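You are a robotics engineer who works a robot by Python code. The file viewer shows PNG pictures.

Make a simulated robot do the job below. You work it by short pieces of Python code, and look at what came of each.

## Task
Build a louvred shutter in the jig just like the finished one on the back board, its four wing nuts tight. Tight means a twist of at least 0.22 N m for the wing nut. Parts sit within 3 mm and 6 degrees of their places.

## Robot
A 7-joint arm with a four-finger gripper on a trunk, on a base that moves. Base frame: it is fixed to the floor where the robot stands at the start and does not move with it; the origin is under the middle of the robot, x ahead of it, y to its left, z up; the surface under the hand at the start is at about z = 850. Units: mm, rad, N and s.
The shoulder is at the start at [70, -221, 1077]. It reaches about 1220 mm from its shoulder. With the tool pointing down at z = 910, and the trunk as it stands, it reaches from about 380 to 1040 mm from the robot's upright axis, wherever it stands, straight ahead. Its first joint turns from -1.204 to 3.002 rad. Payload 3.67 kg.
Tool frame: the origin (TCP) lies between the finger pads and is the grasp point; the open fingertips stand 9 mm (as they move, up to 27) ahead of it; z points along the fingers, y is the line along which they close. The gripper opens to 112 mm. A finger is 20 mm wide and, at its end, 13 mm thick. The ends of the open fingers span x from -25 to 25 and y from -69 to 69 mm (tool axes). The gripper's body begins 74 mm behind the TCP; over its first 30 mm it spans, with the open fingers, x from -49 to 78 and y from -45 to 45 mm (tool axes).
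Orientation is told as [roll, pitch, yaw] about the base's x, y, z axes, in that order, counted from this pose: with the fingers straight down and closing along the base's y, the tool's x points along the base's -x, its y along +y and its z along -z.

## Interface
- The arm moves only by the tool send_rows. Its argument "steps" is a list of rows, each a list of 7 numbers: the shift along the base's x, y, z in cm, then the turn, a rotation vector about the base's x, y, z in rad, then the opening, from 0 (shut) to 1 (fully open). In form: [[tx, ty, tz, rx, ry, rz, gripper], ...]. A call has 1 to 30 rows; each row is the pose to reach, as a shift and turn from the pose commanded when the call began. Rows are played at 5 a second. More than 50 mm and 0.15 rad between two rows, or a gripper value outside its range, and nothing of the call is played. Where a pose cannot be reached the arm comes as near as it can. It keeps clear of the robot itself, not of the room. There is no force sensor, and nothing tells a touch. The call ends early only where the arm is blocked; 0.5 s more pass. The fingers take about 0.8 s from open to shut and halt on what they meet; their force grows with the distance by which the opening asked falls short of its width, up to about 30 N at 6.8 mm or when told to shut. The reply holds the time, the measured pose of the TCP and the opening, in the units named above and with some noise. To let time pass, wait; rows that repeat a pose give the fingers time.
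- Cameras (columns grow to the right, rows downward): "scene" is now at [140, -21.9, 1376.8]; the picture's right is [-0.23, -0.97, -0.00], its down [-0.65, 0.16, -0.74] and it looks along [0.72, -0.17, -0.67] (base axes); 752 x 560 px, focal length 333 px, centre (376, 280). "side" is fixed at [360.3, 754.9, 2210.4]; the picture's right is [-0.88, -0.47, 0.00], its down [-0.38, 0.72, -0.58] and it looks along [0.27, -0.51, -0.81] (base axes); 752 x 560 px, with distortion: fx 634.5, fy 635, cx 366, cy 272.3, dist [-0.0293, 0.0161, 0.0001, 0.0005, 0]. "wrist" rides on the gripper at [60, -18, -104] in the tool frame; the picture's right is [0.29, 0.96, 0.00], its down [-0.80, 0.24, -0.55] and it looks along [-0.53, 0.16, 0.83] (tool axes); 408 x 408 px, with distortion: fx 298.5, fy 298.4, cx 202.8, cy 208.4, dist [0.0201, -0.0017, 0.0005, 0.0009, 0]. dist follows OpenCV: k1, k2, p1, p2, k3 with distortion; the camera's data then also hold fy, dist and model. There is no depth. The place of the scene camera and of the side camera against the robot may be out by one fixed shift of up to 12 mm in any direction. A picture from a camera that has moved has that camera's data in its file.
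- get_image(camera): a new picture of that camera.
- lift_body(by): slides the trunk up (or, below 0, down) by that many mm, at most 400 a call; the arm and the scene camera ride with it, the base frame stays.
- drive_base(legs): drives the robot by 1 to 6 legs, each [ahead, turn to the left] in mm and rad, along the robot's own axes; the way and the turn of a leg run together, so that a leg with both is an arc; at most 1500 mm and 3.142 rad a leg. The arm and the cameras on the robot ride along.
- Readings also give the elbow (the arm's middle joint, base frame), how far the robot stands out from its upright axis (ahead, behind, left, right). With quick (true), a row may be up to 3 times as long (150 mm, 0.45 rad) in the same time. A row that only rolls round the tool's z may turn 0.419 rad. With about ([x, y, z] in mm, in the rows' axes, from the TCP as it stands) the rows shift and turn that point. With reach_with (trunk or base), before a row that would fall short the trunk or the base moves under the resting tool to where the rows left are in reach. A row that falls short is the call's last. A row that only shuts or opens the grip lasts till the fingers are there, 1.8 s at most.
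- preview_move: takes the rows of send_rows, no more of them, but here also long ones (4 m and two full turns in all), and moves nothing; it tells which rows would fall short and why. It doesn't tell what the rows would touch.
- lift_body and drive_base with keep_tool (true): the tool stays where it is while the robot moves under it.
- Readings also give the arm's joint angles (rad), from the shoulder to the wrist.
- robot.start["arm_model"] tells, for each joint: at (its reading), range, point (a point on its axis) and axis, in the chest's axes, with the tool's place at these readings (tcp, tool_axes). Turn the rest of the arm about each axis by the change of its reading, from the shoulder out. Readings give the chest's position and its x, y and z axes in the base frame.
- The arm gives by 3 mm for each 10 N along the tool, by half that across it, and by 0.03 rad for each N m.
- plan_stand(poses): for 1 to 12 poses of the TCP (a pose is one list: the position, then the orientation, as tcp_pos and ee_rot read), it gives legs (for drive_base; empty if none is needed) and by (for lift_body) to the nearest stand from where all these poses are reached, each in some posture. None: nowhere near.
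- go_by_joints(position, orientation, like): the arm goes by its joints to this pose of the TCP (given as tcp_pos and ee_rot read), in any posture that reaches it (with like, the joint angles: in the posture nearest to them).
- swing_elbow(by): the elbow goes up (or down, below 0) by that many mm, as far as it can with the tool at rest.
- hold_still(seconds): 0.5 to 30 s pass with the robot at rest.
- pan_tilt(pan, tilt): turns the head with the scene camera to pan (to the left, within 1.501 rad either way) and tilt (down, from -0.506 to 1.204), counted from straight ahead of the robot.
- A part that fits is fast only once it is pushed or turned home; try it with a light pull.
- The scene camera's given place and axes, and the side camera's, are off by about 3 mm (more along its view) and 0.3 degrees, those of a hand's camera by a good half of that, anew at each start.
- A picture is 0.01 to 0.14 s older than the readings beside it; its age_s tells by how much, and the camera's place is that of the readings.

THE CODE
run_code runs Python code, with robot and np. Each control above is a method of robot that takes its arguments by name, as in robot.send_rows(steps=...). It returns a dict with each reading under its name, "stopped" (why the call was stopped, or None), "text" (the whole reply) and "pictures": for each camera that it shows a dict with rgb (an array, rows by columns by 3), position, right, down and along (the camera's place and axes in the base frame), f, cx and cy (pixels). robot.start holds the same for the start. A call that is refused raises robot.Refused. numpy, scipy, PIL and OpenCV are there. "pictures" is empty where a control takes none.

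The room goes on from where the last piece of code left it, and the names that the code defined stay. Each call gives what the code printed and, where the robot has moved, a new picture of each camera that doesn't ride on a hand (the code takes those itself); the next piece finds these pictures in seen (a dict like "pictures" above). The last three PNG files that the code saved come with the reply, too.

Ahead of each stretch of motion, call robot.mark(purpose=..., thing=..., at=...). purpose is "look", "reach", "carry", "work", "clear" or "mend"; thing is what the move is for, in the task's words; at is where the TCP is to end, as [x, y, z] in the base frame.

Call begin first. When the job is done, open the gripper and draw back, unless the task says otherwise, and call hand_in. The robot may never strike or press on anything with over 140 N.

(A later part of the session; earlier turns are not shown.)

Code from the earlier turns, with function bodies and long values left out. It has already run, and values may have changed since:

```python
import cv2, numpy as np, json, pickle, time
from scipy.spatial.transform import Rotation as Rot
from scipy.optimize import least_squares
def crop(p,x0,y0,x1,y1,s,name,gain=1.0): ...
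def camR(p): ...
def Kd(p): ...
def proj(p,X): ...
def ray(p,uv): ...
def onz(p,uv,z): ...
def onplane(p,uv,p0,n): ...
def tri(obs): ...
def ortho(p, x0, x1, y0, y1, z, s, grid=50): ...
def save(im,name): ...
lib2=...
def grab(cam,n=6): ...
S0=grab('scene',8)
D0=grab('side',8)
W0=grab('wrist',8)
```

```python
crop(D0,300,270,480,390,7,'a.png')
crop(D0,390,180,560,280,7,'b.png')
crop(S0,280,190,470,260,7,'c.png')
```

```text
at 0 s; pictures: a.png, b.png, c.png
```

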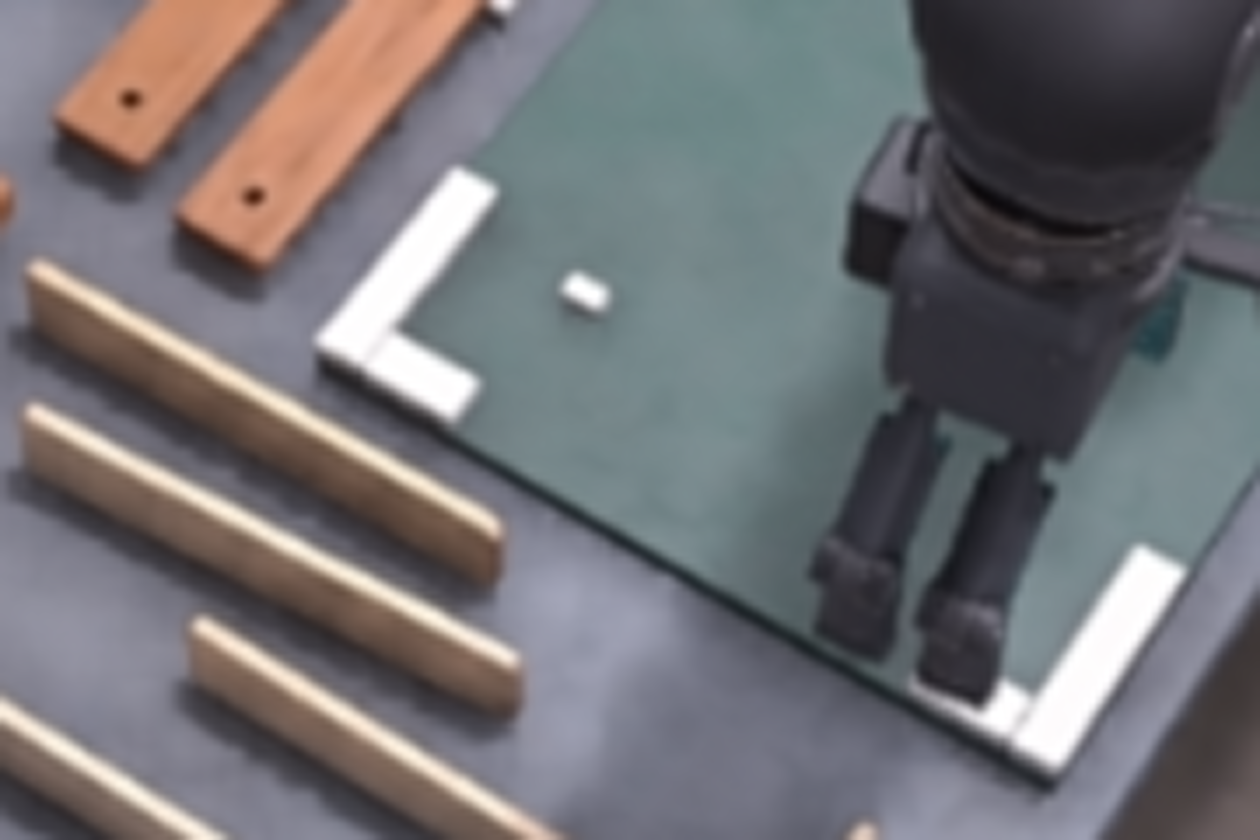

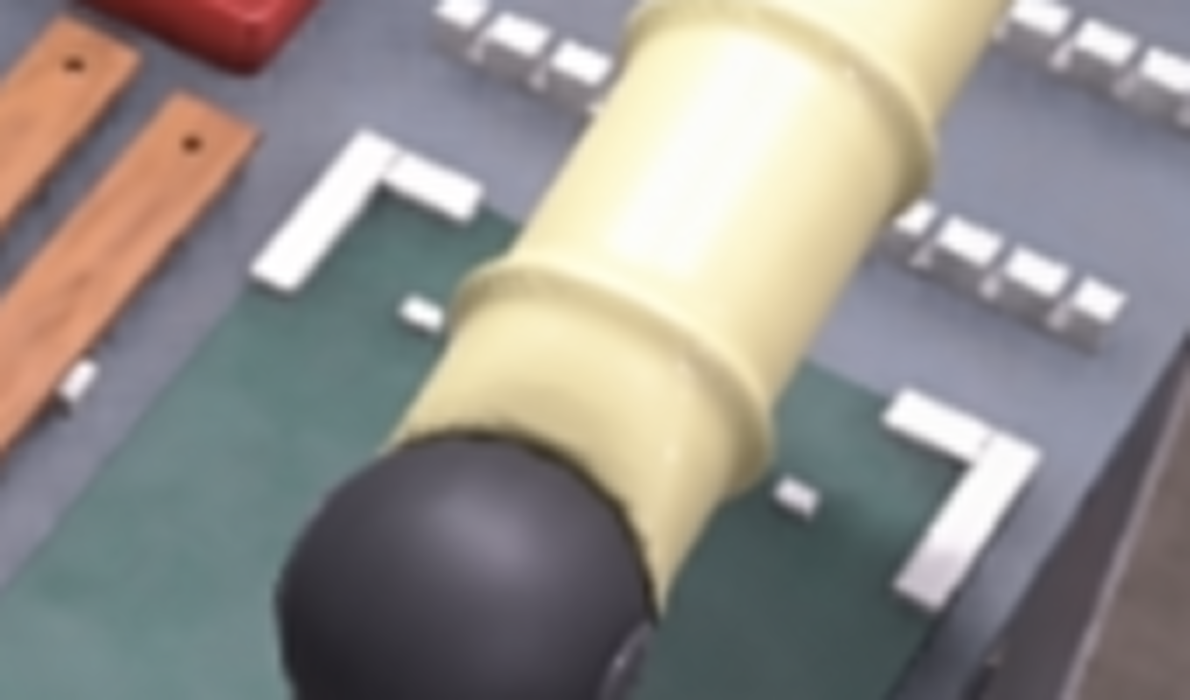

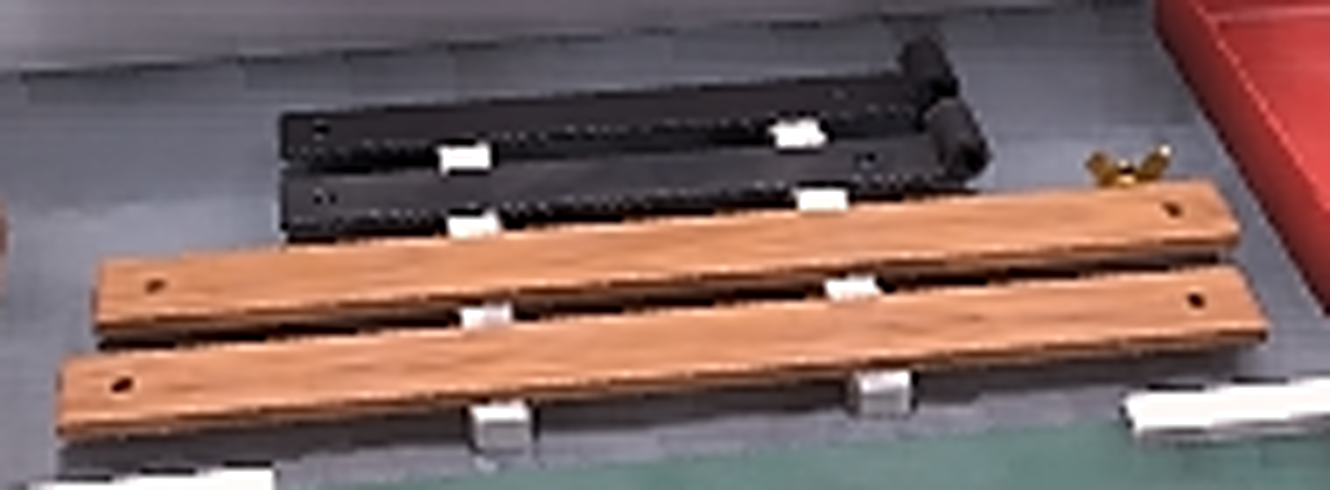

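```python
def cv(o,s,u,v): return (o[0]+(u+.5)/s-.5, o[1]+(v+.5)/s-.5)
Sa=lambda u,v:('S',cv((260,240),7,u,v)); Sb=lambda u,v:('S',cv((420,190),6,u,v)); Sc=lambda u,v:('S',cv((280,190),7,u,v))
Sd=lambda u,v:('S',cv((60,180),4,u,v)); Se=lambda u,v:('S',cv((70,200),7,u,v)); Sf=lambda u,v:('S',cv((530,175),8,u,v)); Sm=lambda u,v:('S',cv((250,40),5,u,v))
Da=lambda u,v:('D',cv((300,270),7,u,v)); Db=lambda u,v:('D',cv((390,180),7,u,v)); Dc=lambda u,v:('D',cv((140,260),4,u,v)); Dd=lambda u,v:('D',cv((150,370),7,u,v))
De=lambda u,v:('D',cv((340,70),4,u,v)); Df=lambda u,v:('D',cv((210,50),4,u,v))
Wa=lambda u,v:('W',cv((40,0),4.4,u,v)); Wb=lambda u,v:('W',cv((0,0),2.5,u,v))
OBS={
'cov1L':[Sc(121,384),Da(254,196),Wa(132,1111)],
'cov2L':[Sc(154,286),Da(131,99)],
'cov1R':[Sc(1196,300),Db(192,144)],
'cov2R':[Sc(1173,209),Db(74,64)],
'str1L':[Sc(321,199),Df(420,831)],
'str2L':[Sc(320,131),Df(355,796)],
'str1R':[Sc(868,161),Df(605,623)],
'railLa':[Sd(497,195),Dc(367,411)],
'railLb':[Sd(845,174),Dc(601,151)],
'railRa':[Sf(708,454),De(668,211)],
'jFLo':[Sa(148,142),Da(316,342),Wa(265,1036)],
'jFLi':[Sa(201,174),Da(396,330),Wa(221,980)],
'jNLo':[Sa(63,903),Da(1053,773),Wa(518,153)],
'jNLi':[Sa(143,824),Wa(420,210)],
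'jNLe':[Sa(428,795),Da(1141,545),Wa(132,75)],
'jFRo':[Sb(331,324),Db(365,130)],
'jNRo':[Sb(670,887),Db(1041,456)],
'blkFL':[Sa(357,252),Da(585,290)],
'blkNL':[Sa(354,650),Wa(176,316)],
'blkFR':[Sb(216,438),Db(422,312)],
'blkNR':[Sb(372,749),Db(797,494)],
'nut1':[Sd(322,677),Dc(883,746),Wb(750,436)],
'nut2':[Sd(110,772),Dc(873,901),Wb(902,415)],
'studLn':[Se(93,829),Dd(1177,650)],
'studLf':[Se(497,69),Dd(118,84)],
'studLnb':[Se(178,917),Dd(1184,695)],
'stLtopn':[Se(256,802),Dd(1150,585)],
'stLtopf':[Se(560,138),Dd(228,90)],
'stLlapn':[Se(228,965),Dd(1280,672)],
'stLlapn2':[Se(63,992),Dd(1215,787)],
'studRf':[Sf(204,100),De(393,137)],
'mTL':[Sm(160,224),Df(168,503)],
'mTR':[Sm(975,201),Df(571,128)],
'mBL':[Sm(236,670),Df(220,750)],
'mBR':[Sm(921,630),Df(573,389)],
}
CAM={'S':S0,'D':D0,'W':W0}
def adj(p,d):
    q=dict(p); R=Rot.from_rotvec(d[3:6]).as_matrix()
    q['position']=p['position']+d[:3]
    for k in ('right','down','along'): q[k]=R@p[k]
    return q
names=list(OBS)
X0=np.array([tri([(CAM[c],uv) for c,uv in OBS[n]])[0] for n in names])
def res(x):
    sh=x[18:21]
    d={'S':x[0:6].copy(),'D':x[6:12].copy(),'W':x[12:18].copy()}
    r=[d['S'][:3]/3,d['S'][3:]/0.004,d['D'][:3]/3,d['D'][3:]/0.004,d['W'][:3]/1.3,d['W'][3:]/0.0025,sh/7]
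    d['S'][:3]+=sh; d['D'][:3]+=sh
    C={k:adj(CAM[k],d[k]) for k in d}
    X=x[21:].reshape(-1,3)
    for n,Xi in zip(names,X):
        for c,uv in OBS[n]: r.append((proj(C[c],Xi)[0]-uv)/0.3)
    return np.concatenate(r)
sol=least_squares(res,np.r_[np.zeros(21),X0.ravel()],loss='soft_l1',x_scale='jac')
x=sol.x; print(x[:6],x[3:6]*57.3,x[6:12],x[9:12]*57.3,x[12:18],x[15:18]*57.3,x[18:21])
dS=x[:6].copy(); dS[:3]+=x[18:21]; dD=x[6:12].copy(); dD[:3]+=x[18:21]; dW=x[12:18]
C={'S':adj(S0,dS),'D':adj(D0,dD),'W':adj(W0,dW)}
PT={}
for n,Xi in zip(names,x[21:].reshape(-1,3)):
    PT[n]=Xi; print(n,Xi,[np.round(proj(C[c],Xi)[0]-uv,2) for c,uv in OBS[n]])
```

```text
[-0.04  0.86 -2.04 -0.    0.   -0.  ] [-0.08  0.   -0.09] [ 0.16 -0.46  0.65 -0.   -0.   -0.  ] [-0.21 -0.13 -0.04] [-0.02 -0.07  0.2   0.    0.    0.  ] [0.05 0.06 0.07] [ 0.62  2.13 -9.91]
cov1L [842.81  12.67 871.16] [array([0.26, 0.13]), array([ 0.18, -0.13]), array([0.24, 0.2 ])]
cov2L [903.73  -2.75 870.98] [array([-0.02,  0.03]), array([ 0.  , -0.04])]
cov1R [ 804.11 -380.95  870.45] [array([ 0.01, -0.01]), array([-0.  ,  0.01])]
cov2R [ 865.3  -397.42  870.66] [array([ 0.08, -0.08]), array([-0.03,  0.12])]
str1L [956.31 -72.38 867.69] [array([ 0.11, -0.13]), array([-0.01,  0.17])]
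str2L [1010.36  -78.39  866.61] [array([-0.01,  0.01]), array([ 0.  , -0.01])]
str1R [ 937.02 -293.95  864.72] [array([-0.04,  0.04]), array([ 0.01, -0.06])]
railLa [964.01 291.72 883.9 ] [array([-0.07,  0.12]), array([-0.02, -0.13])]
railLb [940.39  73.12 882.35] [array([ 0.05, -0.07]), array([0.  , 0.08])]
railRa [ 694.1  -796.38  880.68] [array([ 0.12, -0.06]), array([-0.12,  0.16])]
jFLo [794.54  55.03 868.11] [array([-0.15, -0.04]), array([-0.09,  0.05]), array([-0.13, -0.09])]
jFLi [771.87  37.99 869.54] [array([-0.08, -0.23]), array([-0.13, -0.06]), array([ 0.01, -0.28])]
jNLo [496.28  84.62 866.96] [array([-0.33,  0.26]), array([1.06, 0.07]), array([-0.28,  0.22])]
jNLi [515.16  64.04 867.65] [array([ 0.11, -0.08]), array([ 0.09, -0.02])]
jNLe [507.4  -6.6 867. ] [array([-0.05, -0.  ]), array([-0.49,  0.01]), array([-0.04, -0.1 ])]
jFRo [ 746.25 -422.44  868.41] [array([ 0.02, -0.02]), array([-0.01,  0.03])]
jNRo [ 449.35 -391.86  868.17] [array([-0.11,  0.11]), array([ 0.05, -0.28])]
blkFL [720.69  -8.82 868.38] [array([-0.01,  0.02]), array([-0.  , -0.03])]
blkNL [558.08   7.29 868.15] [array([-0.02,  0.03]), array([-0.02,  0.01])]
blkFR [ 687.27 -344.73  868.48] [array([ 0.05, -0.05]), array([-0.02,  0.08])]
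blkNR [ 525.22 -330.04  866.56] [array([ 0.1 , -0.11]), array([-0.03,  0.23])]
nut1 [608.8 318.2 853.9] [array([ 0.52, -1.55]), array([-0.01,  0.27]), array([ 0.26, -0.11])]
nut2 [572.68 394.74 853.17] [array([ 0.07, -0.07]), array([0.37, 0.34]), array([-0.02,  0.17])]
studLn [661.22 406.7  902.5 ] [array([ 0.09, -0.25]), array([0.11, 0.37])]
studLf [1056.17  408.08  903.37] [array([ 0.03, -0.04]), array([0.01, 0.04])]
studLnb [662.02 406.6  864.35] [array([-0.05,  0.13]), array([-0.07, -0.16])]
stLtopn [684.74 386.45 881.05] [array([-0.08,  0.19]), array([-0.08, -0.25])]
stLtopf [1032.73  388.1   884.63] [array([ 0.13, -0.24]), array([0.03, 0.24])]
stLlapn [639.67 386.85 865.19] [array([-0.06,  0.15]), array([-0.08, -0.2 ])]
stLlapn2 [639.84 426.14 865.01] [array([-0.09,  0.27]), array([-0.13, -0.41])]
studRf [ 909.53 -753.38  902.86] [array([-0.31,  0.16]), array([ 0.2 , -0.49])]
mTL [1061.52  -12.74 1177.14] [array([-0.09,  0.09]), array([ 0.03, -0.13])]
mTR [1021.56 -408.68 1176.73] [array([ 0.21, -0.13]), array([-0.12,  0.29])]
mBL [1061.35  -13.7   956.48] [array([-0.06,  0.06]), array([ 0.01, -0.08])]
mBR [1022.77 -407.06  955.99] [array([-0.2 ,  0.16]), array([ 0.08, -0.28])]
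at 0 s; pictures: none, as the robot has not moved
```

```python
lib3 = r'''
RREF=np.diag([-1.,1.,-1.])
def Rz(a): return Rot.from_euler('z',a).as_matrix()
def Rx(a): return Rot.from_euler('x',a).as_matrix()
def Ry(a): return Rot.from_euler('y',a).as_matrix()
def rpy2R(e): return Rot.from_euler('xyz',e).as_matrix()@RREF
def R2rpy(R): return Rot.from_matrix(R@RREF).as_euler('xyz')
def yawR(deg): return Rz(np.radians(deg))@RREF
def rv(R): return Rot.from_matrix(R).as_rotvec()
def ex(v): return Rot.from_rotvec(v).as_matrix()
def mkrow(p,R,g,p0,R0): return [float(v) for v in np.r_[(np.array(p)-p0)/10,rv(R@R0.T),np.clip(g,0,1)]]
AM=robot.start['arm_model']
def fk(q,chest=None,pts=False):
    T=np.eye(4); P=[]
    for i in range(7):
        a=np.array(AM['axis'][i]); a=a/np.linalg.norm(a); pt=np.array(AM['point'][i])
        P.append((T@np.r_[pt,1])[:3])
        R=ex(a*(q[i]-AM['at'][i])); M=np.eye(4); M[:3,:3]=R; M[:3,3]=pt-R@pt
        T=T@M
    p=(T@np.r_[AM['tcp'],1])[:3]; R=T[:3,:3]@np.array(AM['tool_axes']).T
    c=np.array([0.7,-0.6,1077.6]) if chest is None else np.array(chest)
    if pts: return p+c,R,np.array(P)+c
    return p+c,R
'''
open('lib3.py','w').write(lib3); exec(lib3)
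p0=np.array(robot.start['tcp_pos']); R0=yawR(0)
def pv(p,R,g=0.5):
    r=robot.preview_move(steps=[mkrow(p,R,g,p0,R0)]); return r
r=pv([859,407,880],yawR(0)); print(r)
for dx in (0,60,100):
  print('--- base ahead by',dx)
  for n,p,yw in [('stL',[859,407,875],0),('stLup',[859,407,1000],0),('railL',[952,182,875],84),('slatB',[1015,220,880],84),('nutR',[1000,-750,865],0),('slatR',[850,-820,880],0),('near',[500,-160,890],84),('nutNL',[535,40,915],0),('nutNR',[495,-355,915],0)]:
    q=np.array(p,float)-[dx,0,0]
    print(n,pv(q,yawR(yw))['text'])
```

```text
{'stopped': None, 'text': 'would fall short: row 1 (row 1: joint 2 at its end (1 is at the shoulder); short by 31.0 mm and 0.0 rad; no clear posture reaches the last pose from here; it does with the base 200.0 mm ahead and 0.0 to the left; it does with the tool turned by [0.367, -0.367, 0.0] rad about the base axes; with reach_with the robot looks for a place from which the rows are in reach)', 'would fall short': 'row 1 (row 1: joint 2 at its end (1 is at the shoulder); short by 31.0 mm and 0.0 rad; no clear posture reaches the last pose from here; it does with the base 200.0 mm ahead and 0.0 to the left; it does with the tool turned by [0.367, -0.367, 0.0] rad about the base axes; with reach_with the robot looks for a place from which the rows are in reach)', 'pictures': {}}
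--- base ahead by 0
stL would fall short: row 1 (row 1: joint 2 at its end (1 is at the shoulder); short by 31.0 mm and 0.0 rad; no clear posture reaches the last pose from here; it does with the base 200.0 mm ahead and 0.0 to the left; it does with the tool turned by [0.367, -0.367, 0.0] rad about the base axes; with reach_with the robot looks for a place from which the rows are in reach)
stLup would fall short: row 1 (row 1: joint 2 at its end (1 is at the shoulder); short by 39.0 mm and 0.0 rad; no clear posture reaches the last pose from here; it does with the base 100.0 mm ahead and 0.0 to the left and the trunk moved by 150.0; it does with the tool turned by [0.367, -0.367, 0.0] rad about the base axes; with reach_with the robot looks for a place from which the rows are in reach)
railL would fall short: row 1 (row 1: joint 7 at its end (1 is at the shoulder); short by 156.0 mm and 0.454 rad; another posture of the arm reaches the last pose; with reach_with the robot looks for a place from which the rows are in reach)
slatB would fall short: row 1 (row 1: joint 7 at its end (1 is at the shoulder); short by 197.0 mm and 0.506 rad; no clear posture reaches the last pose from here; it does with the base 200.0 mm ahead and 0.0 to the left; with reach_with the robot looks for a place from which the rows are in reach)
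nutR would fall short: row 1 (row 1: joint 7 at its end (1 is at the shoulder); short by 208.0 mm and 0.0 rad; no clear posture reaches the last pose from here; it does with the base 200.0 mm ahead and 0.0 to the left; with reach_with the robot looks for a place from which the rows are in reach)
slatR would fall short: row 1 (row 1: joint 7 at its end (1 is at the shoulder); short by 181.0 mm and 0.0 rad; another posture of the arm reaches the last pose; with reach_with the robot looks for a place from which the rows are in reach)
near would fall short: row 1 (row 1: joint 7 at its end (1 is at the shoulder); short by 34.0 mm and 0.122 rad; another posture of the arm reaches the last pose; with reach_with the robot looks for a place from which the rows are in reach)
nutNL every row is in reach
nutNR every row is in reach
--- base ahead by 60
stL every row is in reach
stLup every row is in reach
railL would fall short: row 1 (row 1: joint 7 at its end (1 is at the shoulder); short by 122.0 mm and 0.401 rad; another posture of the arm reaches the last pose; with reach_with the robot looks for a place from which the rows are in reach)
slatB would fall short: row 1 (row 1: joint 7 at its end (1 is at the shoulder); short by 159.0 mm and 0.454 rad; another posture of the arm reaches the last pose; with reach_with the robot looks for a place from which the rows are in reach)
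nutR would fall short: row 1 (row 1: joint 7 at its end (1 is at the shoulder); short by 167.0 mm and 0.0 rad; no clear posture reaches the last pose from here; it does with the base 200.0 mm ahead and 0.0 to the left; it does with the tool turned by [0.0, -0.524, 0.0] rad about the base axes; with reach_with the robot looks for a place from which the rows are in reach)
slatR would fall short: row 1 (row 1: joint 7 at its end (1 is at the shoulder); short by 155.0 mm and 0.0 rad; another posture of the arm reaches the last pose; with reach_with the robot looks for a place from which the rows are in reach)
near would fall short: row 1 (row 1: joint 4, 7 at its end (1 is at the shoulder); short by 15.0 mm and 0.052 rad; the last pose is in reach with the trunk moved by -50.0 mm; with reach_with the robot looks for a place from which the rows are in reach)
nutNL every row is in reach
nutNR every row is in reach
--- base ahead by 100
stL every row is in reach
stLup every row is in reach
railL would fall short: row 1 (row 1: joint 7 at its end (1 is at the shoulder); short by 102.0 mm and 0.349 rad; another posture of the arm reaches the last pose; with reach_with the robot looks for a place from which the rows are in reach)
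slatB would fall short: row 1 (row 1: joint 7 at its end (1 is at the shoulder); short by 136.0 mm and 0.419 rad; another posture of the arm reaches the last pose; with reach_with the robot looks for a place from which the rows are in reach)
nutR would fall short: row 1 (row 1: joint 7 at its end (1 is at the shoulder); short by 141.0 mm and 0.0 rad; another posture of the arm reaches the last pose; with reach_with the robot looks for a place from which the rows are in reach)
slatR would fall short: row 1 (row 1: joint 7 at its end (1 is at the shoulder); short by 135.0 mm and 0.0 rad; another posture of the arm reaches the last pose; with reach_with the robot looks for a place from which the rows are in reach)
near would fall short: row 1 (row 1: joint 4 at its end (1 is at the shoulder); short by 76.0 mm and 0.262 rad; the last pose is in reach with the trunk moved by -150.0 mm; with reach_with the robot looks for a place from which the rows are in reach)
nutNL every row is in reach
nutNR would fall short: row 1 (row 1: joint 4 at its end (1 is at the shoulder); short by 152.0 mm and 0.0 rad; the last pose is in reach with the trunk moved by -100.0 mm; with reach_with the robot looks for a place from which the rows are in reach)
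at 0 s; pictures: scene, side
```

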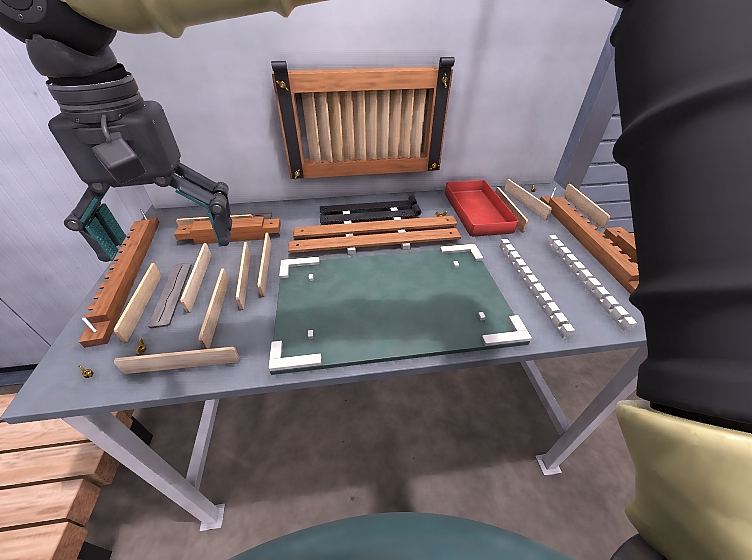

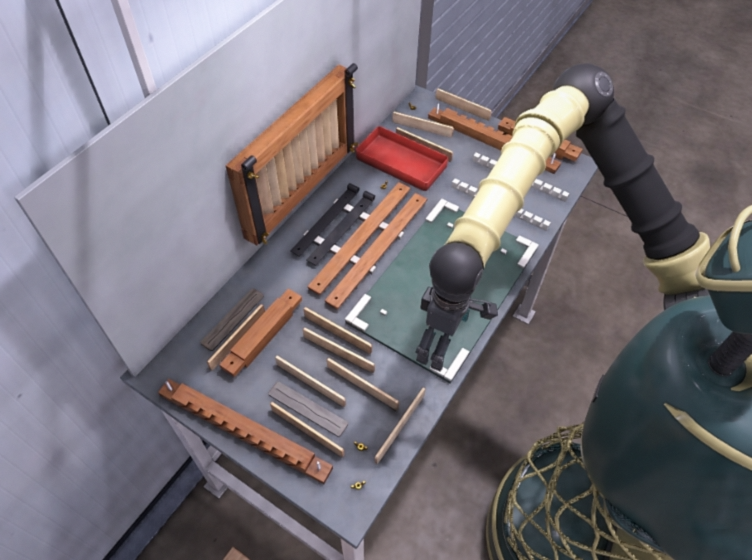

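```python
for q4 in (0.035,0.3,2.513):
    q=np.array(AM['at']); q[3]=q4; _,_,P=fk(q,pts=True); print(q4,np.linalg.norm(P[5]-P[1]))
def Rslat(yaw=-185.7,tilt=45): return Rz(np.radians(-5.7))@Rx(np.radians(tilt))@Rz(np.radians(yaw+5.7))@RREF
print(Rslat()[:,2])
T=[('stL',[859,407,875],yawR(-180)),('stLup',[859,407,1000],yawR(-180)),('railL',[952,182,875],yawR(-96)),('slatB',[1015,220,880],yawR(-96)),('slatBup',[1015,220,980],yawR(-96)),('nutR',[1000,-750,865],yawR(-180)),('nutRup',[1000,-750,950],yawR(-180)),('slatR',[850,-820,880],yawR(-185)),('near',[503,-160,885],yawR(-96)),('nutNL',[535,40,915],yawR(-180)),('nutNR',[495,-355,915],yawR(-180)),('slot1',[635,-30,890],Rslat()),('slot10',[605,-320,890],Rslat())]
def chain(p,R,sh):
    q=np.array(p,float)-sh
    mid=np.array([650,0,1100.])
    rows=[mkrow((p0+mid)/2,yawR(-70),.5,p0,R0),mkrow(mid,yawR(-140),.5,p0,R0),mkrow(q+[0,0,60],R,.5,p0,R0),mkrow(q,R,.5,p0,R0)]
    return robot.preview_move(steps=rows)['text']
for dx,dz in ((100,-130),(80,-80),(120,-170)):
    print('---',dx,dz)
    for n,p,R in T: print(n,chain(p,R,np.array([dx,0,dz]))[:190])
```

```text
0.035 1001.1623555908043
0.3 999.76192390558
2.513 380.6864640188603
[ 0.07  0.7  -0.71]
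--- 100 -130
stL every row is in reach
stLup would fall short: row 3, 4 (row 3: joint 2 at its end (1 is at the shoulder); short by 13.0 mm and 0.017 rad; another posture of the arm reaches the last pose; with reach_with the robot look
railL every row is in reach
slatB every row is in reach
slatBup every row is in reach
nutR every row is in reach
nutRup would fall short: row 3, 4 (row 3: the arm is stretched; short by 26.0 mm and 0.017 rad; the last pose is in reach with the trunk moved by 50.0 mm; with reach_with the robot looks for a plac
slatR would fall short: row 3, 4 (row 3: joint 7 at its end (1 is at the shoulder); short by 385.0 mm and 2.566 rad; another posture of the arm reaches the last pose; with reach_with the robot loo
near would fall short: row 4 (row 4: joint 4 at its end (1 is at the shoulder); short by 11.0 mm and 0.0 rad; the last pose is in reach with the trunk moved by -50.0 mm; with reach_with the robot
nutNL every row is in reach
nutNR every row is in reach
slot1 every row is in reach
slot10 would fall short: row 3, 4 (row 3: joint 4, 7 at its end (1 is at the shoulder); short by 116.0 mm and 1.763 rad; another posture of the arm reaches the last pose; with reach_with the robot 
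--- 80 -80
stL every row is in reach
stLup would fall short: row 3, 4 (row 3: joint 2 at its end (1 is at the shoulder); short by 12.0 mm and 0.017 rad; another posture of the arm reaches the last pose; with reach_with the robot look
railL every row is in reach
slatB every row is in reach
slatBup would fall short: row 3 (row 3: joint 2 at its end (1 is at the shoulder); short by 3.0 mm and 0.0 rad; another posture of the arm reaches the last pose; with reach_with the robot looks for 
nutR would fall short: row 3, 4 (row 3: the arm is stretched; short by 10.0 mm and 0.0 rad; the last pose is in reach with the trunk moved by 50.0 mm; with reach_with the robot looks for a place 
nutRup would fall short: row 3, 4 (row 3: the arm is stretched; short by 31.0 mm and 0.035 rad; the last pose is in reach with the trunk moved by 100.0 mm; with reach_with the robot looks for a pla
slatR would fall short: row 3, 4 (row 3: joint 7 at its end (1 is at the shoulder); short by 388.0 mm and 2.566 rad; another posture of the arm reaches the last pose; with reach_with the robot loo
near would fall short: row 4 (row 4: joint 4 at its end (1 is at the shoulder); short by 17.0 mm and 0.0 rad; the last pose is in reach with the trunk moved by -50.0 mm; with reach_with the robot
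nutNL every row is in reach
nutNR every row is in reach
slot1 every row is in reach
slot10 would fall short: row 3, 4 (row 3: joint 1, 4, 7 at its end (1 is at the shoulder); short by 113.0 mm and 1.728 rad; another posture of the arm reaches the last pose; with reach_with the rob
--- 120 -170
stL every row is in reach
stLup would fall short: row 3, 4 (row 3: the arm would meet the robot's body; short by 36.0 mm and 0.052 rad; another posture of the arm reaches the last pose; with reach_with the robot looks for 
railL every row is in reach
slatB every row is in reach
slatBup every row is in reach
nutR every row is in reach
nutRup would fall short: row 3, 4 (row 3: the arm is stretched; short by 21.0 mm and 0.017 rad; another posture of the arm reaches the last pose; with reach_with the robot looks for a place from wh
slatR would fall short: row 3, 4 (row 3: joint 7 at its end (1 is at the shoulder); short by 383.0 mm and 2.566 rad; another posture of the arm reaches the last pose; with reach_with the robot loo
near would fall short: row 4 (row 4: joint 4 at its end (1 is at the shoulder); short by 6.0 mm and 0.0 rad; the last pose is in reach with the trunk moved by -50.0 mm; with reach_with the robot 
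nutNL every row is in reach
nutNR every row is in reach
slot1 would fall short: row 3, 4 (row 3: joint 7 at its end (1 is at the shoulder); short by 34.0 mm and 1.344 rad; another posture of the arm reaches the last pose; with reach_with the robot look
slot10 would fall short: row 3, 4 (row 3: joint 4, 7 at its end (1 is at the shoulder); short by 120.0 mm and 1.78 rad; another posture of the arm reaches the last pose; with reach_with the robot l
at 0 s; pictures: scene, side
```

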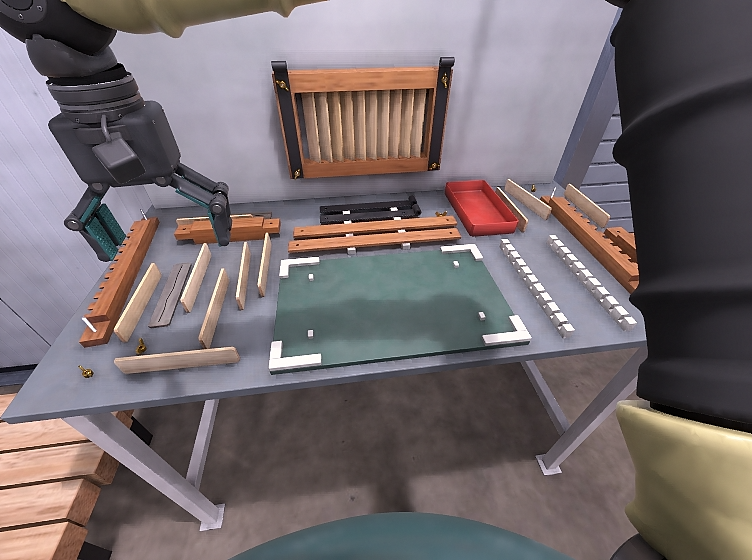

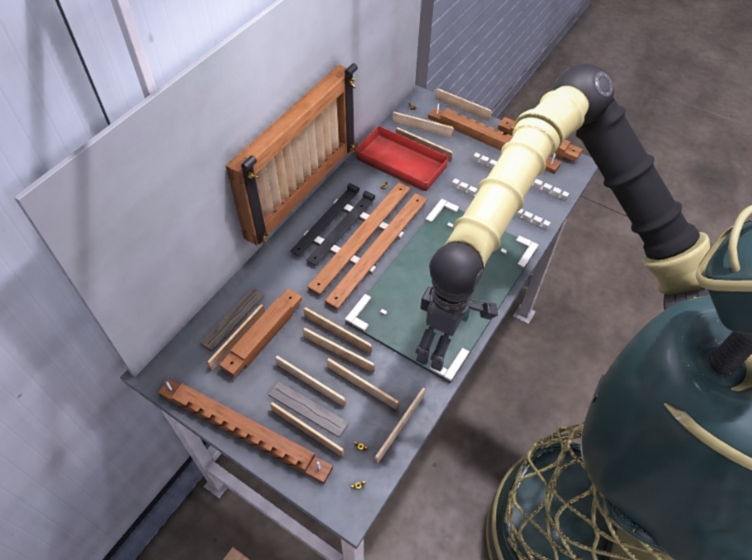

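```python
lib4 = r'''
def unwrap_rows(rows):
    prev=np.zeros(3); out=[]
    for r in rows:
        v=np.array(r[3:6]); n=np.linalg.norm(v)
        if n>1e-6:
            c=[v,v-2*np.pi*v/n,v+2*np.pi*v/n]
            v=min(c,key=lambda w:np.linalg.norm(w-prev))
        prev=v; out.append([float(a) for a in list(r[:3])+list(v)+[r[6]]])
    return out
'''
open('lib4.py','w').write(lib4); exec(lib4)
T=[('stL',[859,407,875],yawR(-180)),('stLup',[859,407,950],yawR(-180)),('railL',[952,182,875],yawR(-96)),('slatB',[1000,222,880],yawR(-96)),('slatBup',[1000,222,950],yawR(-96)),('nutR',[1000,-750,865],yawR(-180)),('slatR',[850,-820,880],yawR(-185)),('near',[503,-160,885],yawR(-96)),('nutNL',[535,40,915],yawR(-180)),('nutNR',[495,-355,915],yawR(-180)),('slot1',[635,-30,890],Rslat()),('slot10',[605,-320,890],Rslat())]
def chain(p,R,st):
    ah,hd,dz=st
    b=np.array([ah*np.cos(hd/2),ah*np.sin(hd/2),dz])
    q=Rz(-hd)@(np.array(p,float)-b); R=Rz(-hd)@R
    mid=np.array([650,0,1100.])
    rows=[mkrow((p0+mid)/2,yawR(-70),.5,p0,R0),mkrow(mid,yawR(-140),.5,p0,R0),mkrow(q+[0,0,30],R,.5,p0,R0),mkrow(q,R,.5,p0,R0)]
    return robot.preview_move(steps=unwrap_rows(rows))['text']
for st in ((60,0.1,-120),(40,0.2,-120),(60,0.15,-160),(80,0.15,-200),(30,0.2,-80)):
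    print('---',st)
    for n,p,R in T:
        t=chain(p,R,st)
        if not t.startswith('every'): print(n,t[:170])
```

```text
--- (60, 0.1, -120)
nutR would fall short: row 3, 4 (row 3: the arm is stretched; short by 19.0 mm and 0.017 rad; no clear posture reaches the last pose from here; it does with the base 100.0 mm 
--- (40, 0.2, -120)
nutR would fall short: row 3, 4 (row 3: the arm is stretched; short by 24.0 mm and 0.017 rad; no clear posture reaches the last pose from here; it does with the base 200.0 mm 
--- (60, 0.15, -160)
nutR would fall short: row 3, 4 (row 3: the arm is stretched; short by 19.0 mm and 0.017 rad; the last pose is in reach with the trunk moved by 100.0 mm; with reach_with the r
nutNR would fall short: row 3 (row 3: joint 1, 6 at its end (1 is at the shoulder); short by 4.0 mm and 0.0 rad; another posture of the arm reaches the last pose; with reach_wi
--- (80, 0.15, -200)
nutR would fall short: row 3 (row 3: the arm is stretched; short by 12.0 mm and 0.017 rad; the last pose is in reach with the trunk moved by 50.0 mm; with reach_with the robot
nutNR would fall short: row 3, 4 (row 3: joint 1, 6 at its end (1 is at the shoulder); short by 20.0 mm and 0.035 rad; another posture of the arm reaches the last pose; with re
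--- (30, 0.2, -80)
nutR would fall short: row 3, 4 (row 3: the arm is stretched; short by 26.0 mm and 0.017 rad; no clear posture reaches the last pose from here; it does with the base 200.0 mm
at 0 s; pictures: scene, side
```

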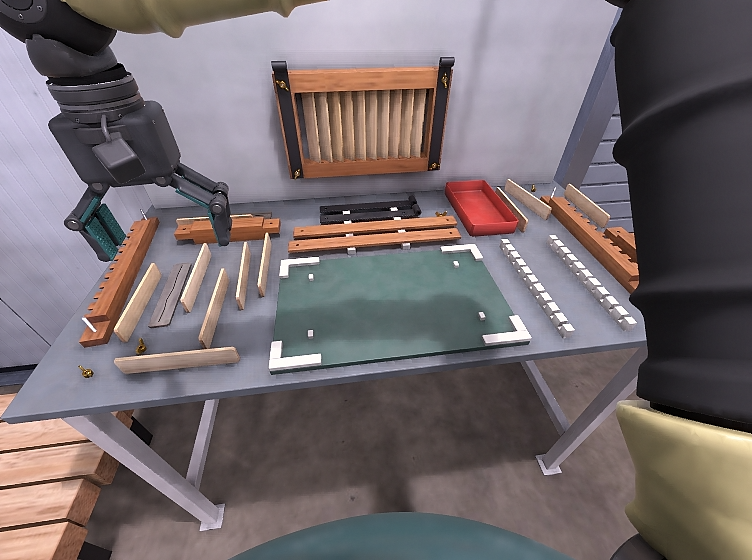

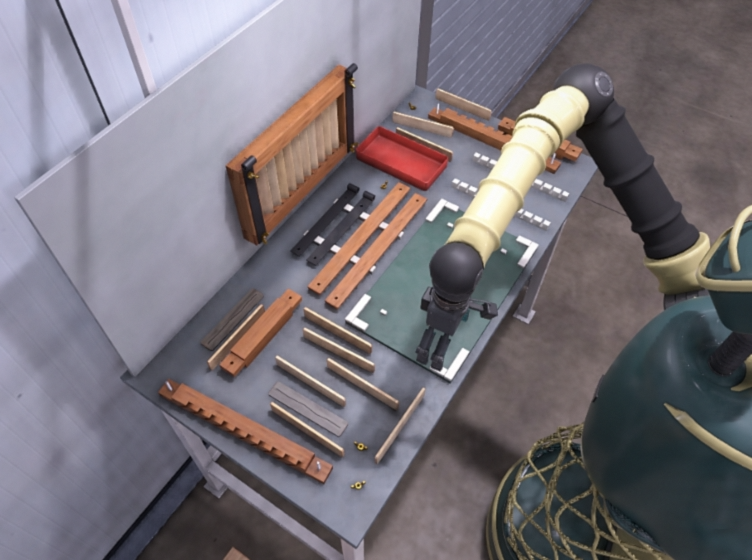

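```python
LOG=[]
def rec(r,tag=''):
    LOG.append((tag,{k:v for k,v in r.items() if k!='pictures'})); return r
robot.mark(purpose='reach',thing='left stile',at=[859,407,875])
r=rec(robot.drive_base(legs=[[60,0.1]]),'drive'); print(r['text'])
r=rec(robot.lift_body(by=-110),'lift'); print(r['text']); print(r['pictures'].keys())
```

```text
time_s: 1.2
tcp_pos: [564.5, 197.0, 1139.0]
ee_rot: [0.001, 0.002, 0.1]
opening: 111.9
joint angles: [2.283, 0.288, 1.417, 1.894, 2.241, 1.433, -1.637]
elbow: [552.7, -284.5, 1405.1]
trunk travel left (down, up): [-525.0, 315.0]
robot x, y, heading: [59.5, 3.6, 0.101]
stands out: [578.0, 280.0, 300.0, 406.0]
chest position: [63.0, 3.0, 1076.4]
chest axes: [[0.9948, 0.1017, -0.0013], [-0.1017, 0.9948, -0.0001], [0.0012, 0.0003, 1.0]]
head pan, tilt: [-0.236, 0.737]
time_s: 3.1
tcp_pos: [562.4, 197.5, 1032.0]
ee_rot: [0.003, 0.0, 0.1]
opening: 111.9
joint angles: [2.283, 0.288, 1.417, 1.894, 2.243, 1.435, -1.637]
elbow: [552.3, -285.1, 1295.5]
trunk travel left (down, up): [-415.0, 425.0]
robot x, y, heading: [59.0, 3.5, 0.101]
stands out: [576.0, 280.0, 300.0, 406.0]
chest position: [61.4, 3.4, 966.1]
chest axes: [[0.9949, 0.1013, -0.0002], [-0.1013, 0.9949, 0.0001], [0.0002, -0.0001, 1.0]]
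head pan, tilt: [-0.236, 0.737]
dict_keys([])
at 3 s; pictures: scene, side
```

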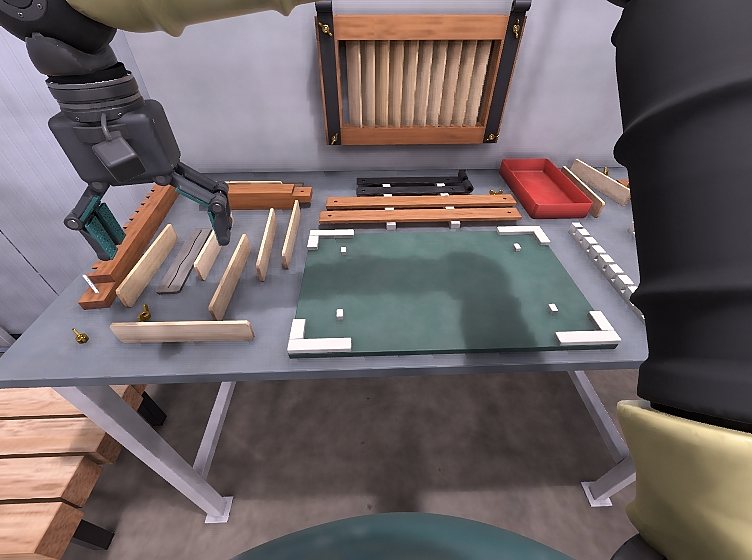

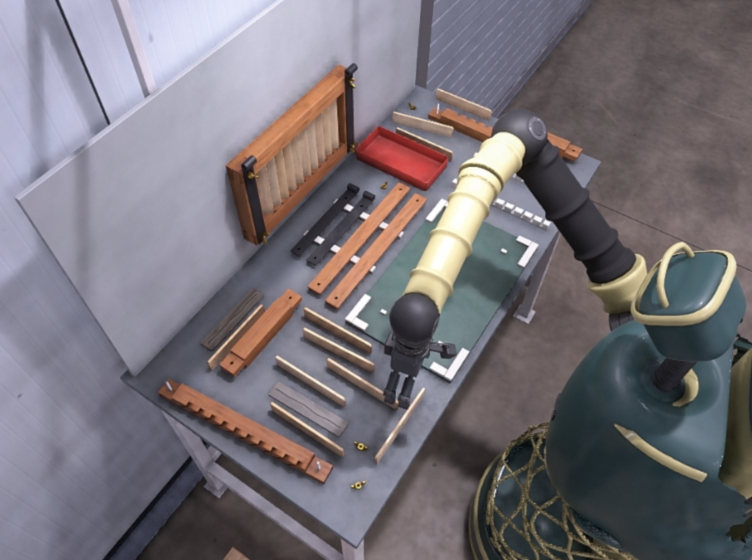

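```python
S1=grab('scene',4); D1=grab('side',4); W1=grab('wrist',8)
def toolcam(r,W):
    R=rpy2R(r['ee_rot']); return R.T@(W['position']-np.array(r['tcp_pos'])), camR(W)@R
np.set_printoptions(precision=4)
print(toolcam(robot.start,W0)); print(toolcam(r,W1)); print(W1['position'],W1['sd'],W1['right'],W1['along'])
for rr in (robot.start,LOG[0][1],r):
    Rc=np.array(rr['chest axes']).T
    p,R=fk(rr['joint angles'],[0,0,0]); print(Rc@p+rr['chest position'],rr['tcp_pos'],R2rpy(Rc@R),rr['ee_rot'])
print(S1['position'],S1['right'],S1['along'])
np.set_printoptions(precision=2)
crop(W1,0,0,408,408,2.5,'a.png')
crop(S1,305,0,545,155,5,'b.png')
```

```text
(array([  59.2   ,  -16.6968, -103.2167]), array([[ 0.2898,  0.9571,  0.0001],
       [-0.7968,  0.2414, -0.5539],
       [-0.5302,  0.1604,  0.8326]]))
(array([  58.9821,  -18.6006, -101.8563]), array([[ 0.2901,  0.957 ,  0.0015],
       [-0.7973,  0.2426, -0.5527],
       [-0.5293,  0.1592,  0.8334]]))
[ 505.6  172.8 1133.8] [0. 0. 0.] [-0.3842  0.9232  0.0014] [ 0.5105  0.2137 -0.8329]
[ 518.9329  141.978  1141.4733] [519.0, 141.6, 1139.7] [ 0.0005 -0.0002  0.0019] [0.001, 0.0, 0.0]
[ 565.121   197.0246 1140.4355] [564.5, 197.0, 1139.0] [0.0021 0.0007 0.1014] [0.001, 0.002, 0.1]
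[ 563.1419  196.7472 1030.7346] [562.4, 197.5, 1032.0] [0.0004 0.0018 0.1008] [0.003, 0.0, 0.1]
[ 201.9   -4.4 1266.6] [-0.1344 -0.9909  0.    ] [ 0.7335 -0.0995 -0.6723]
at 3 s; pictures: a.png, b.png
```

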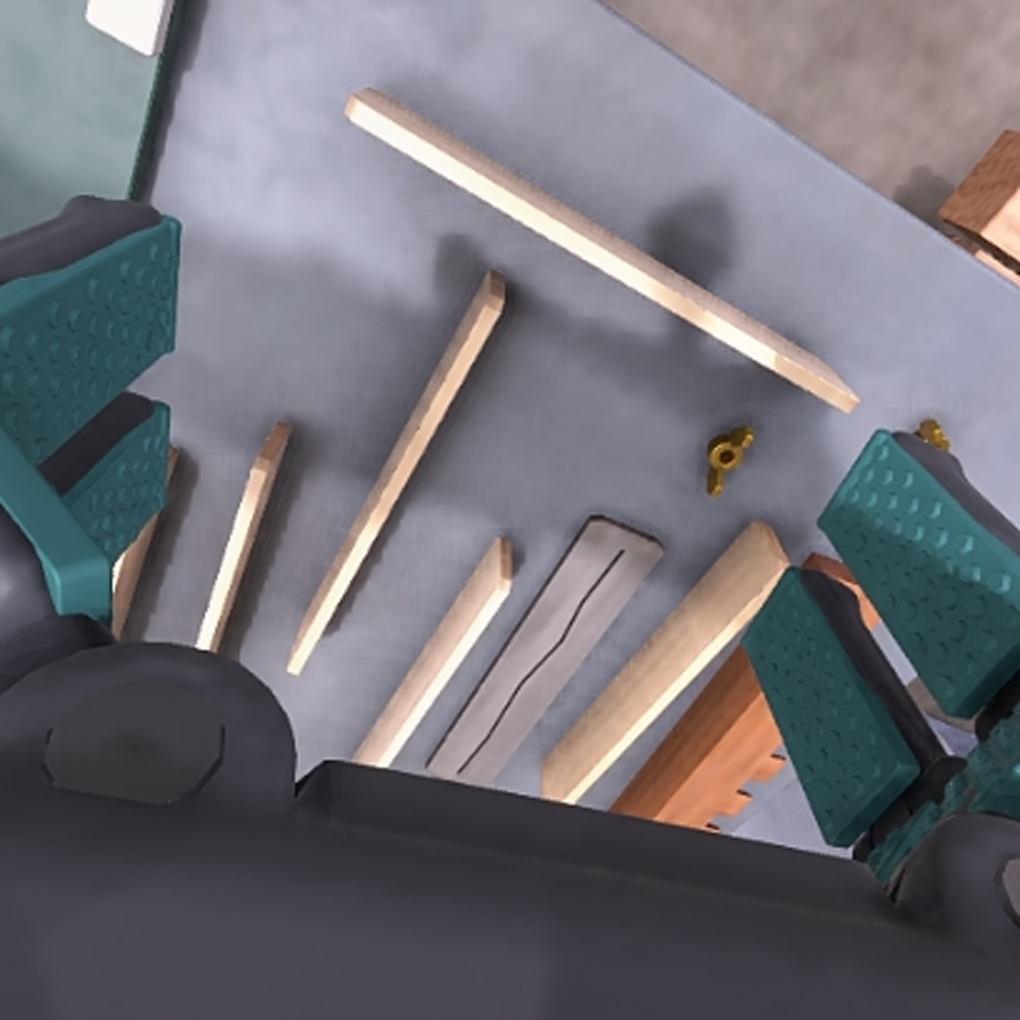

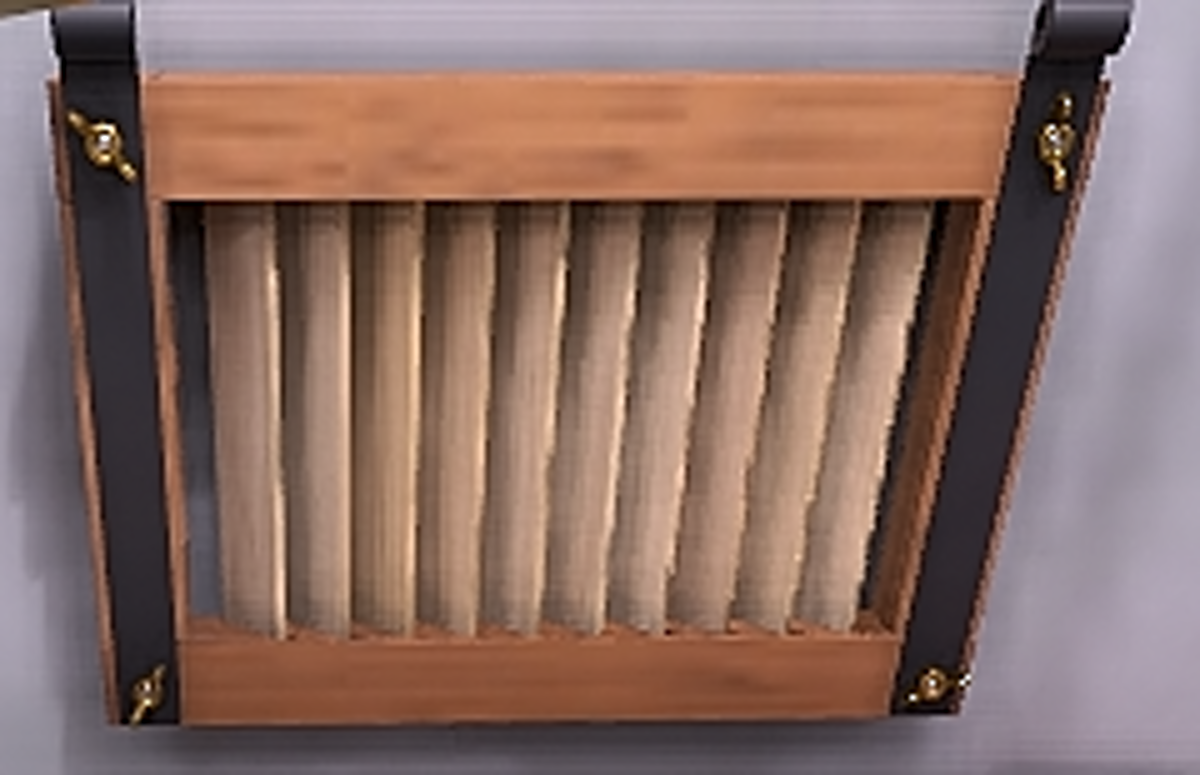

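```python
lib5 = r'''
MOUNT={'t':np.array([59.6,-17.8,-103.5]),'R':None}
_u,_s,_vt=np.linalg.svd(np.array([[0.290,0.957,0.0005],[-0.797,0.2417,-0.5535],[-0.530,0.160,0.8328]])); MOUNT['R']=_u@_vt
ST={'p':None,'R':None,'g':1.0}
MS=[]
def tool_of(W):
    R=camR(W).T@MOUNT['R']; return W['position']-R@MOUNT['t'],R
def meas():
    W=robot.get_image(camera='wrist')['pictures']['wrist']; return tool_of(W)+(W,)
def sync():
    p,R,W=meas(); ST['p']=p; ST['R']=R; return p,R
def plan(wps,w=0.4,start=None):
    # wps: (p,R,g,v[,wmax]); None keeps the last value; ('wait',t)
    p,R,g=(ST['p'],ST['R'],ST['g']) if start is None else start
    p0,R0=ST['p'],ST['R']; dt=0.02
    D=[mkrow(p,R,g,p0,R0)]; segs=[]
    for wp in wps:
        if isinstance(wp[0],str):
            segs.append((p,R,g,p,R,g,wp[1])); continue
        p2=p if wp[0] is None else np.array(wp[0],float); R2=R if wp[1] is None else wp[1]; g2=g if wp[2] is None else wp[2]
        wm=wp[4] if len(wp)>4 else 0.70
        T=max(np.linalg.norm(p2-p)/wp[3],np.linalg.norm(rv(R2@R.T))/wm,abs(g2-g)/1.2,0.02)
        segs.append((p,R,g,p2,R2,g2,T)); p,R,g=p2,R2,g2
    for (pa,Ra,ga,pb,Rb,gb,T) in segs:
        n=max(1,int(np.ceil(T/dt))); d=rv(Rb@Ra.T)
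        for i in range(1,n+1):
            s=i/n; D.append(mkrow(pa+(pb-pa)*s,ex(d*s)@Ra,ga+(gb-ga)*s,p0,R0))
    D=np.array(unwrap_rows(D)); k=max(1,int(round(w/dt)))
    Dp=np.vstack([np.repeat(D[:1],k-1,0),D,np.repeat(D[-1:],k-1,0)])
    F=np.array([np.convolve(Dp[:,j],np.ones(k)/k,'valid') for j in range(7)]).T
    n=max(1,int(np.ceil((len(F)-1)*dt/0.2-1e-6)))
    ts=np.linspace(0,len(F)-1,n+1)[1:]
    rows=np.array([np.interp(ts,np.arange(len(F)),F[:,j]) for j in range(7)]).T
    rows[:,6]=np.clip(rows[:,6],0,1)
    return rows,(p,R,g)
def report(r,tgt=None,quiet=False):
    p,R,W=meas(); MS.append((np.array(r['tcp_pos']),np.array(r['ee_rot']),{k:v for k,v in W.items() if k!='rgb'}))
    if not quiet:
        s='t=%.1f tcp %s rpy %s open %.1f'%(r['time_s'],np.round(p,2),np.round(np.degrees(R2rpy(R)),2),r['opening'])
        if tgt is not None: s+=' | err %s mm %s mrad'%(np.round(p-tgt[0],2),np.round(rv(R@tgt[1].T)*1000,1))
        print(s,'q',np.round(r['joint angles'],2), 'STOPPED '+str(r['stopped']) if r['stopped'] else '')
    return p,R
def rebase(rows,base):
    Rb=ex(base[3:6]); out=[]
    for q in rows: out.append(list(q[:3]-base[:3])+list(rv(ex(q[3:6])@Rb.T))+[q[6]])
    return np.array(unwrap_rows(out))
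def go(wps,w=0.4,free=True,check=True,tag='',quiet=False):
    rows,end=plan(wps,w)
    if check:
        idx=np.unique(np.round(np.linspace(0,len(rows)-1,min(30,len(rows)))).astype(int))
        t=robot.preview_move(steps=rows[idx].tolist())['text']
        if not t.startswith('every'):
            print('NOT MOVED:',t); raise RuntimeError('preview')
    nch=int(np.ceil(len(rows)/30)); cuts=np.round(np.linspace(0,len(rows),nch+1)).astype(int)
    for a,b in zip(cuts[:-1],cuts[1:]):
        rr=rows[a:b] if a==0 else rebase(rows[a:b],rows[a-1])
        r=rec(robot.send_rows(steps=rr.tolist()),tag)
        if r['stopped']: break
    ST['p'],ST['R'],ST['g']=end; ST['r']=r
    p,R=report(r,end,quiet)
    if r['stopped']:
        print(r['text']); ST['p'],ST['R']=p,R; raise RuntimeError('stopped')
    if free: ST['p'],ST['R']=p,R
    return p,R
def G(mm): return mm/112.0
'''
open('lib5.py','w').write(lib5); exec(lib5)
print(sync())
go([([700,300,1010],yawR(-90),G(90),220),([859,407.3,975],yawR(-179.8),G(66),220)])
print(ST['r']['text']); print(ST['r']['pictures'].keys())
W2=grab('wrist',8); crop(W2,0,0,408,408,2.5,'a.png')
```

```text
(array([ 563.03,  196.65, 1030.29]), array([[-0.99, -0.1 , -0.  ],
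       [-0.1 ,  0.99,  0.  ],
       [ 0.  ,  0.  , -1.  ]]))
t=9.0 tcp [858.56 407.16 973.29] rpy [  0.1    0.04 179.96] open 66.3 | err [-0.44 -0.14 -1.71] mm [-1.8 -0.7 -4.3] mrad q [ 2.06 -0.31  1.05  0.7   2.37  1.55  0.97] 
time_s: 9.0
tcp_pos: [858.6, 407.2, 974.0]
ee_rot: [0.001, 0.0, -3.14]
opening: 66.3
joint angles: [2.059, -0.314, 1.052, 0.696, 2.37, 1.553, 0.974]
elbow: [567.5, 22.5, 1178.7]
joints allow a turn about the tool's z of: [2.094, -4.014]
trunk travel left (down, up): [-415.0, 425.0]
robot x, y, heading: [59.0, 3.5, 0.101]
stands out: [924.0, 280.0, 377.0, 306.0]
chest position: [61.4, 3.5, 966.2]
chest axes: [[0.9949, 0.1013, -0.0002], [-0.1013, 0.9949, 0.0001], [0.0002, -0.0001, 1.0]]
head pan, tilt: [-0.236, 0.737]
dict_keys([])
at 9 s; pictures: scene, side, a.png
```

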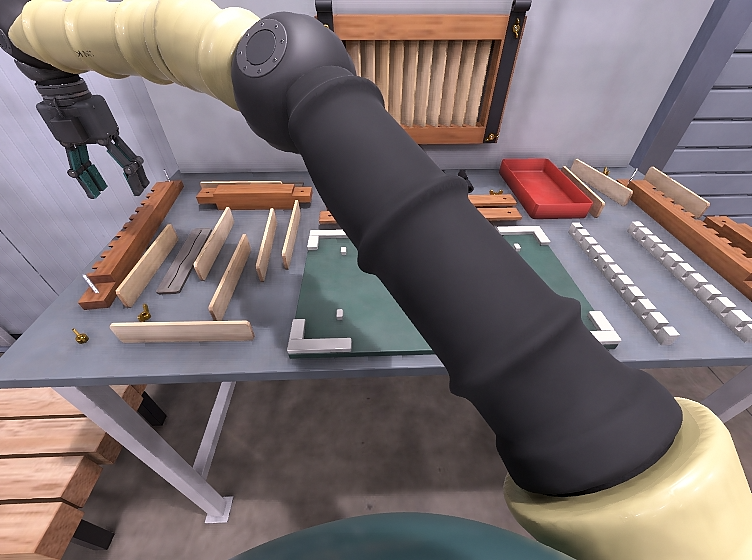

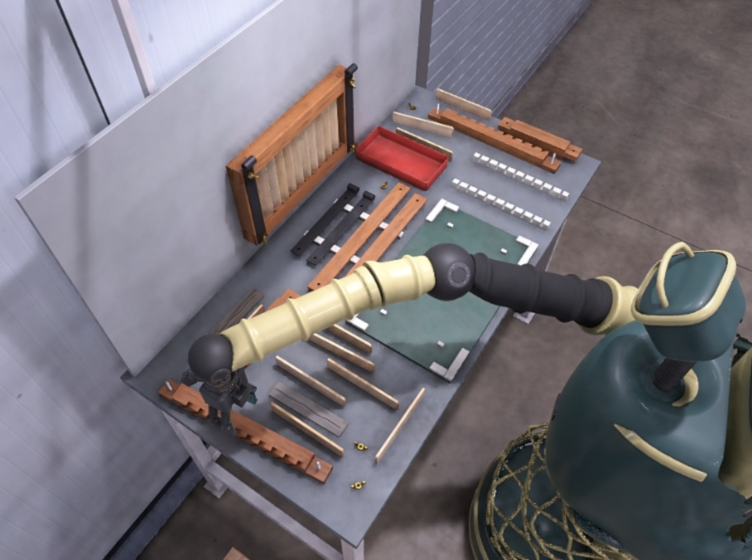

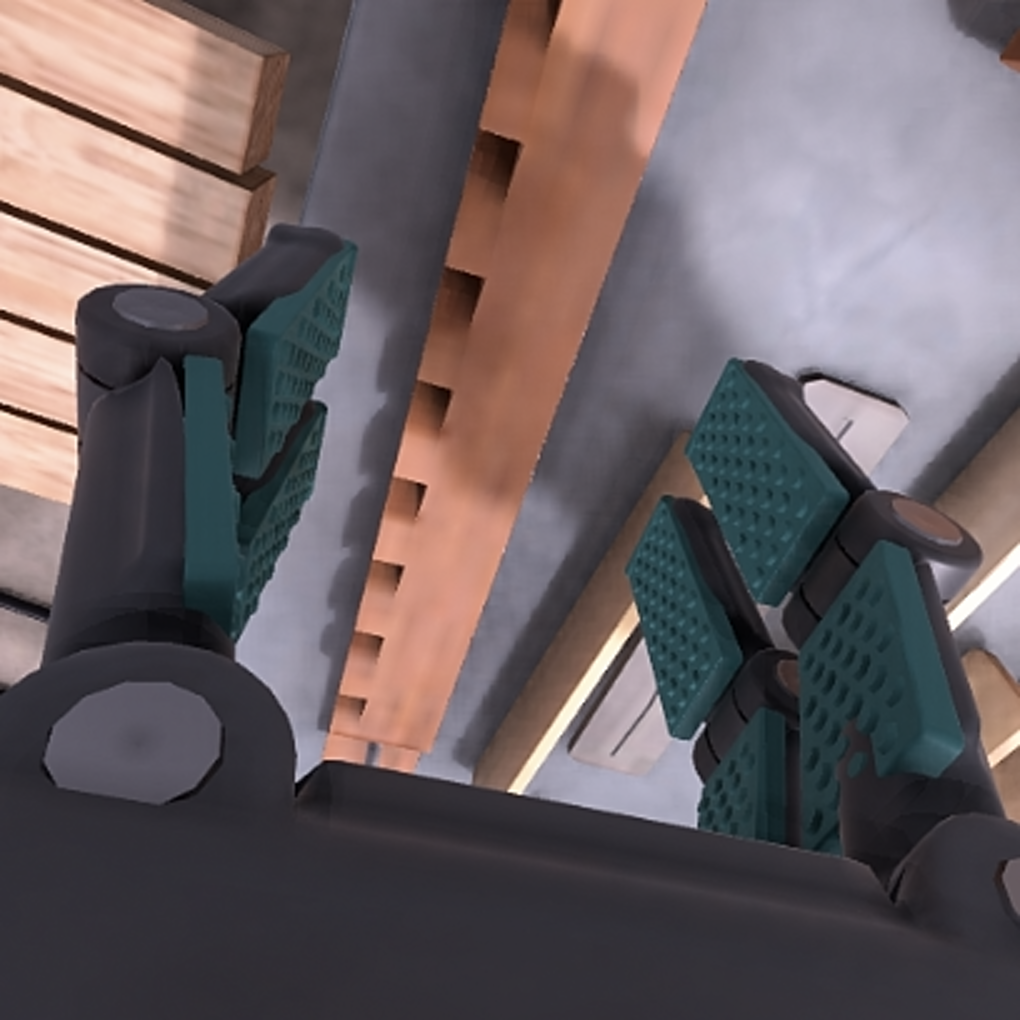

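```python
S2=grab('scene',4); D2=grab('side',4)
save(ortho(W2,650,950,330,470,882,4,grid=20),'a.png')
save(ortho(adj(D2,dD),420,1060,-880,-380,883,1.8),'b.png')
crop(S2,490,150,752,350,5,'c.png')
```

```text
at 9 s; pictures: a.png, b.png, c.png
```

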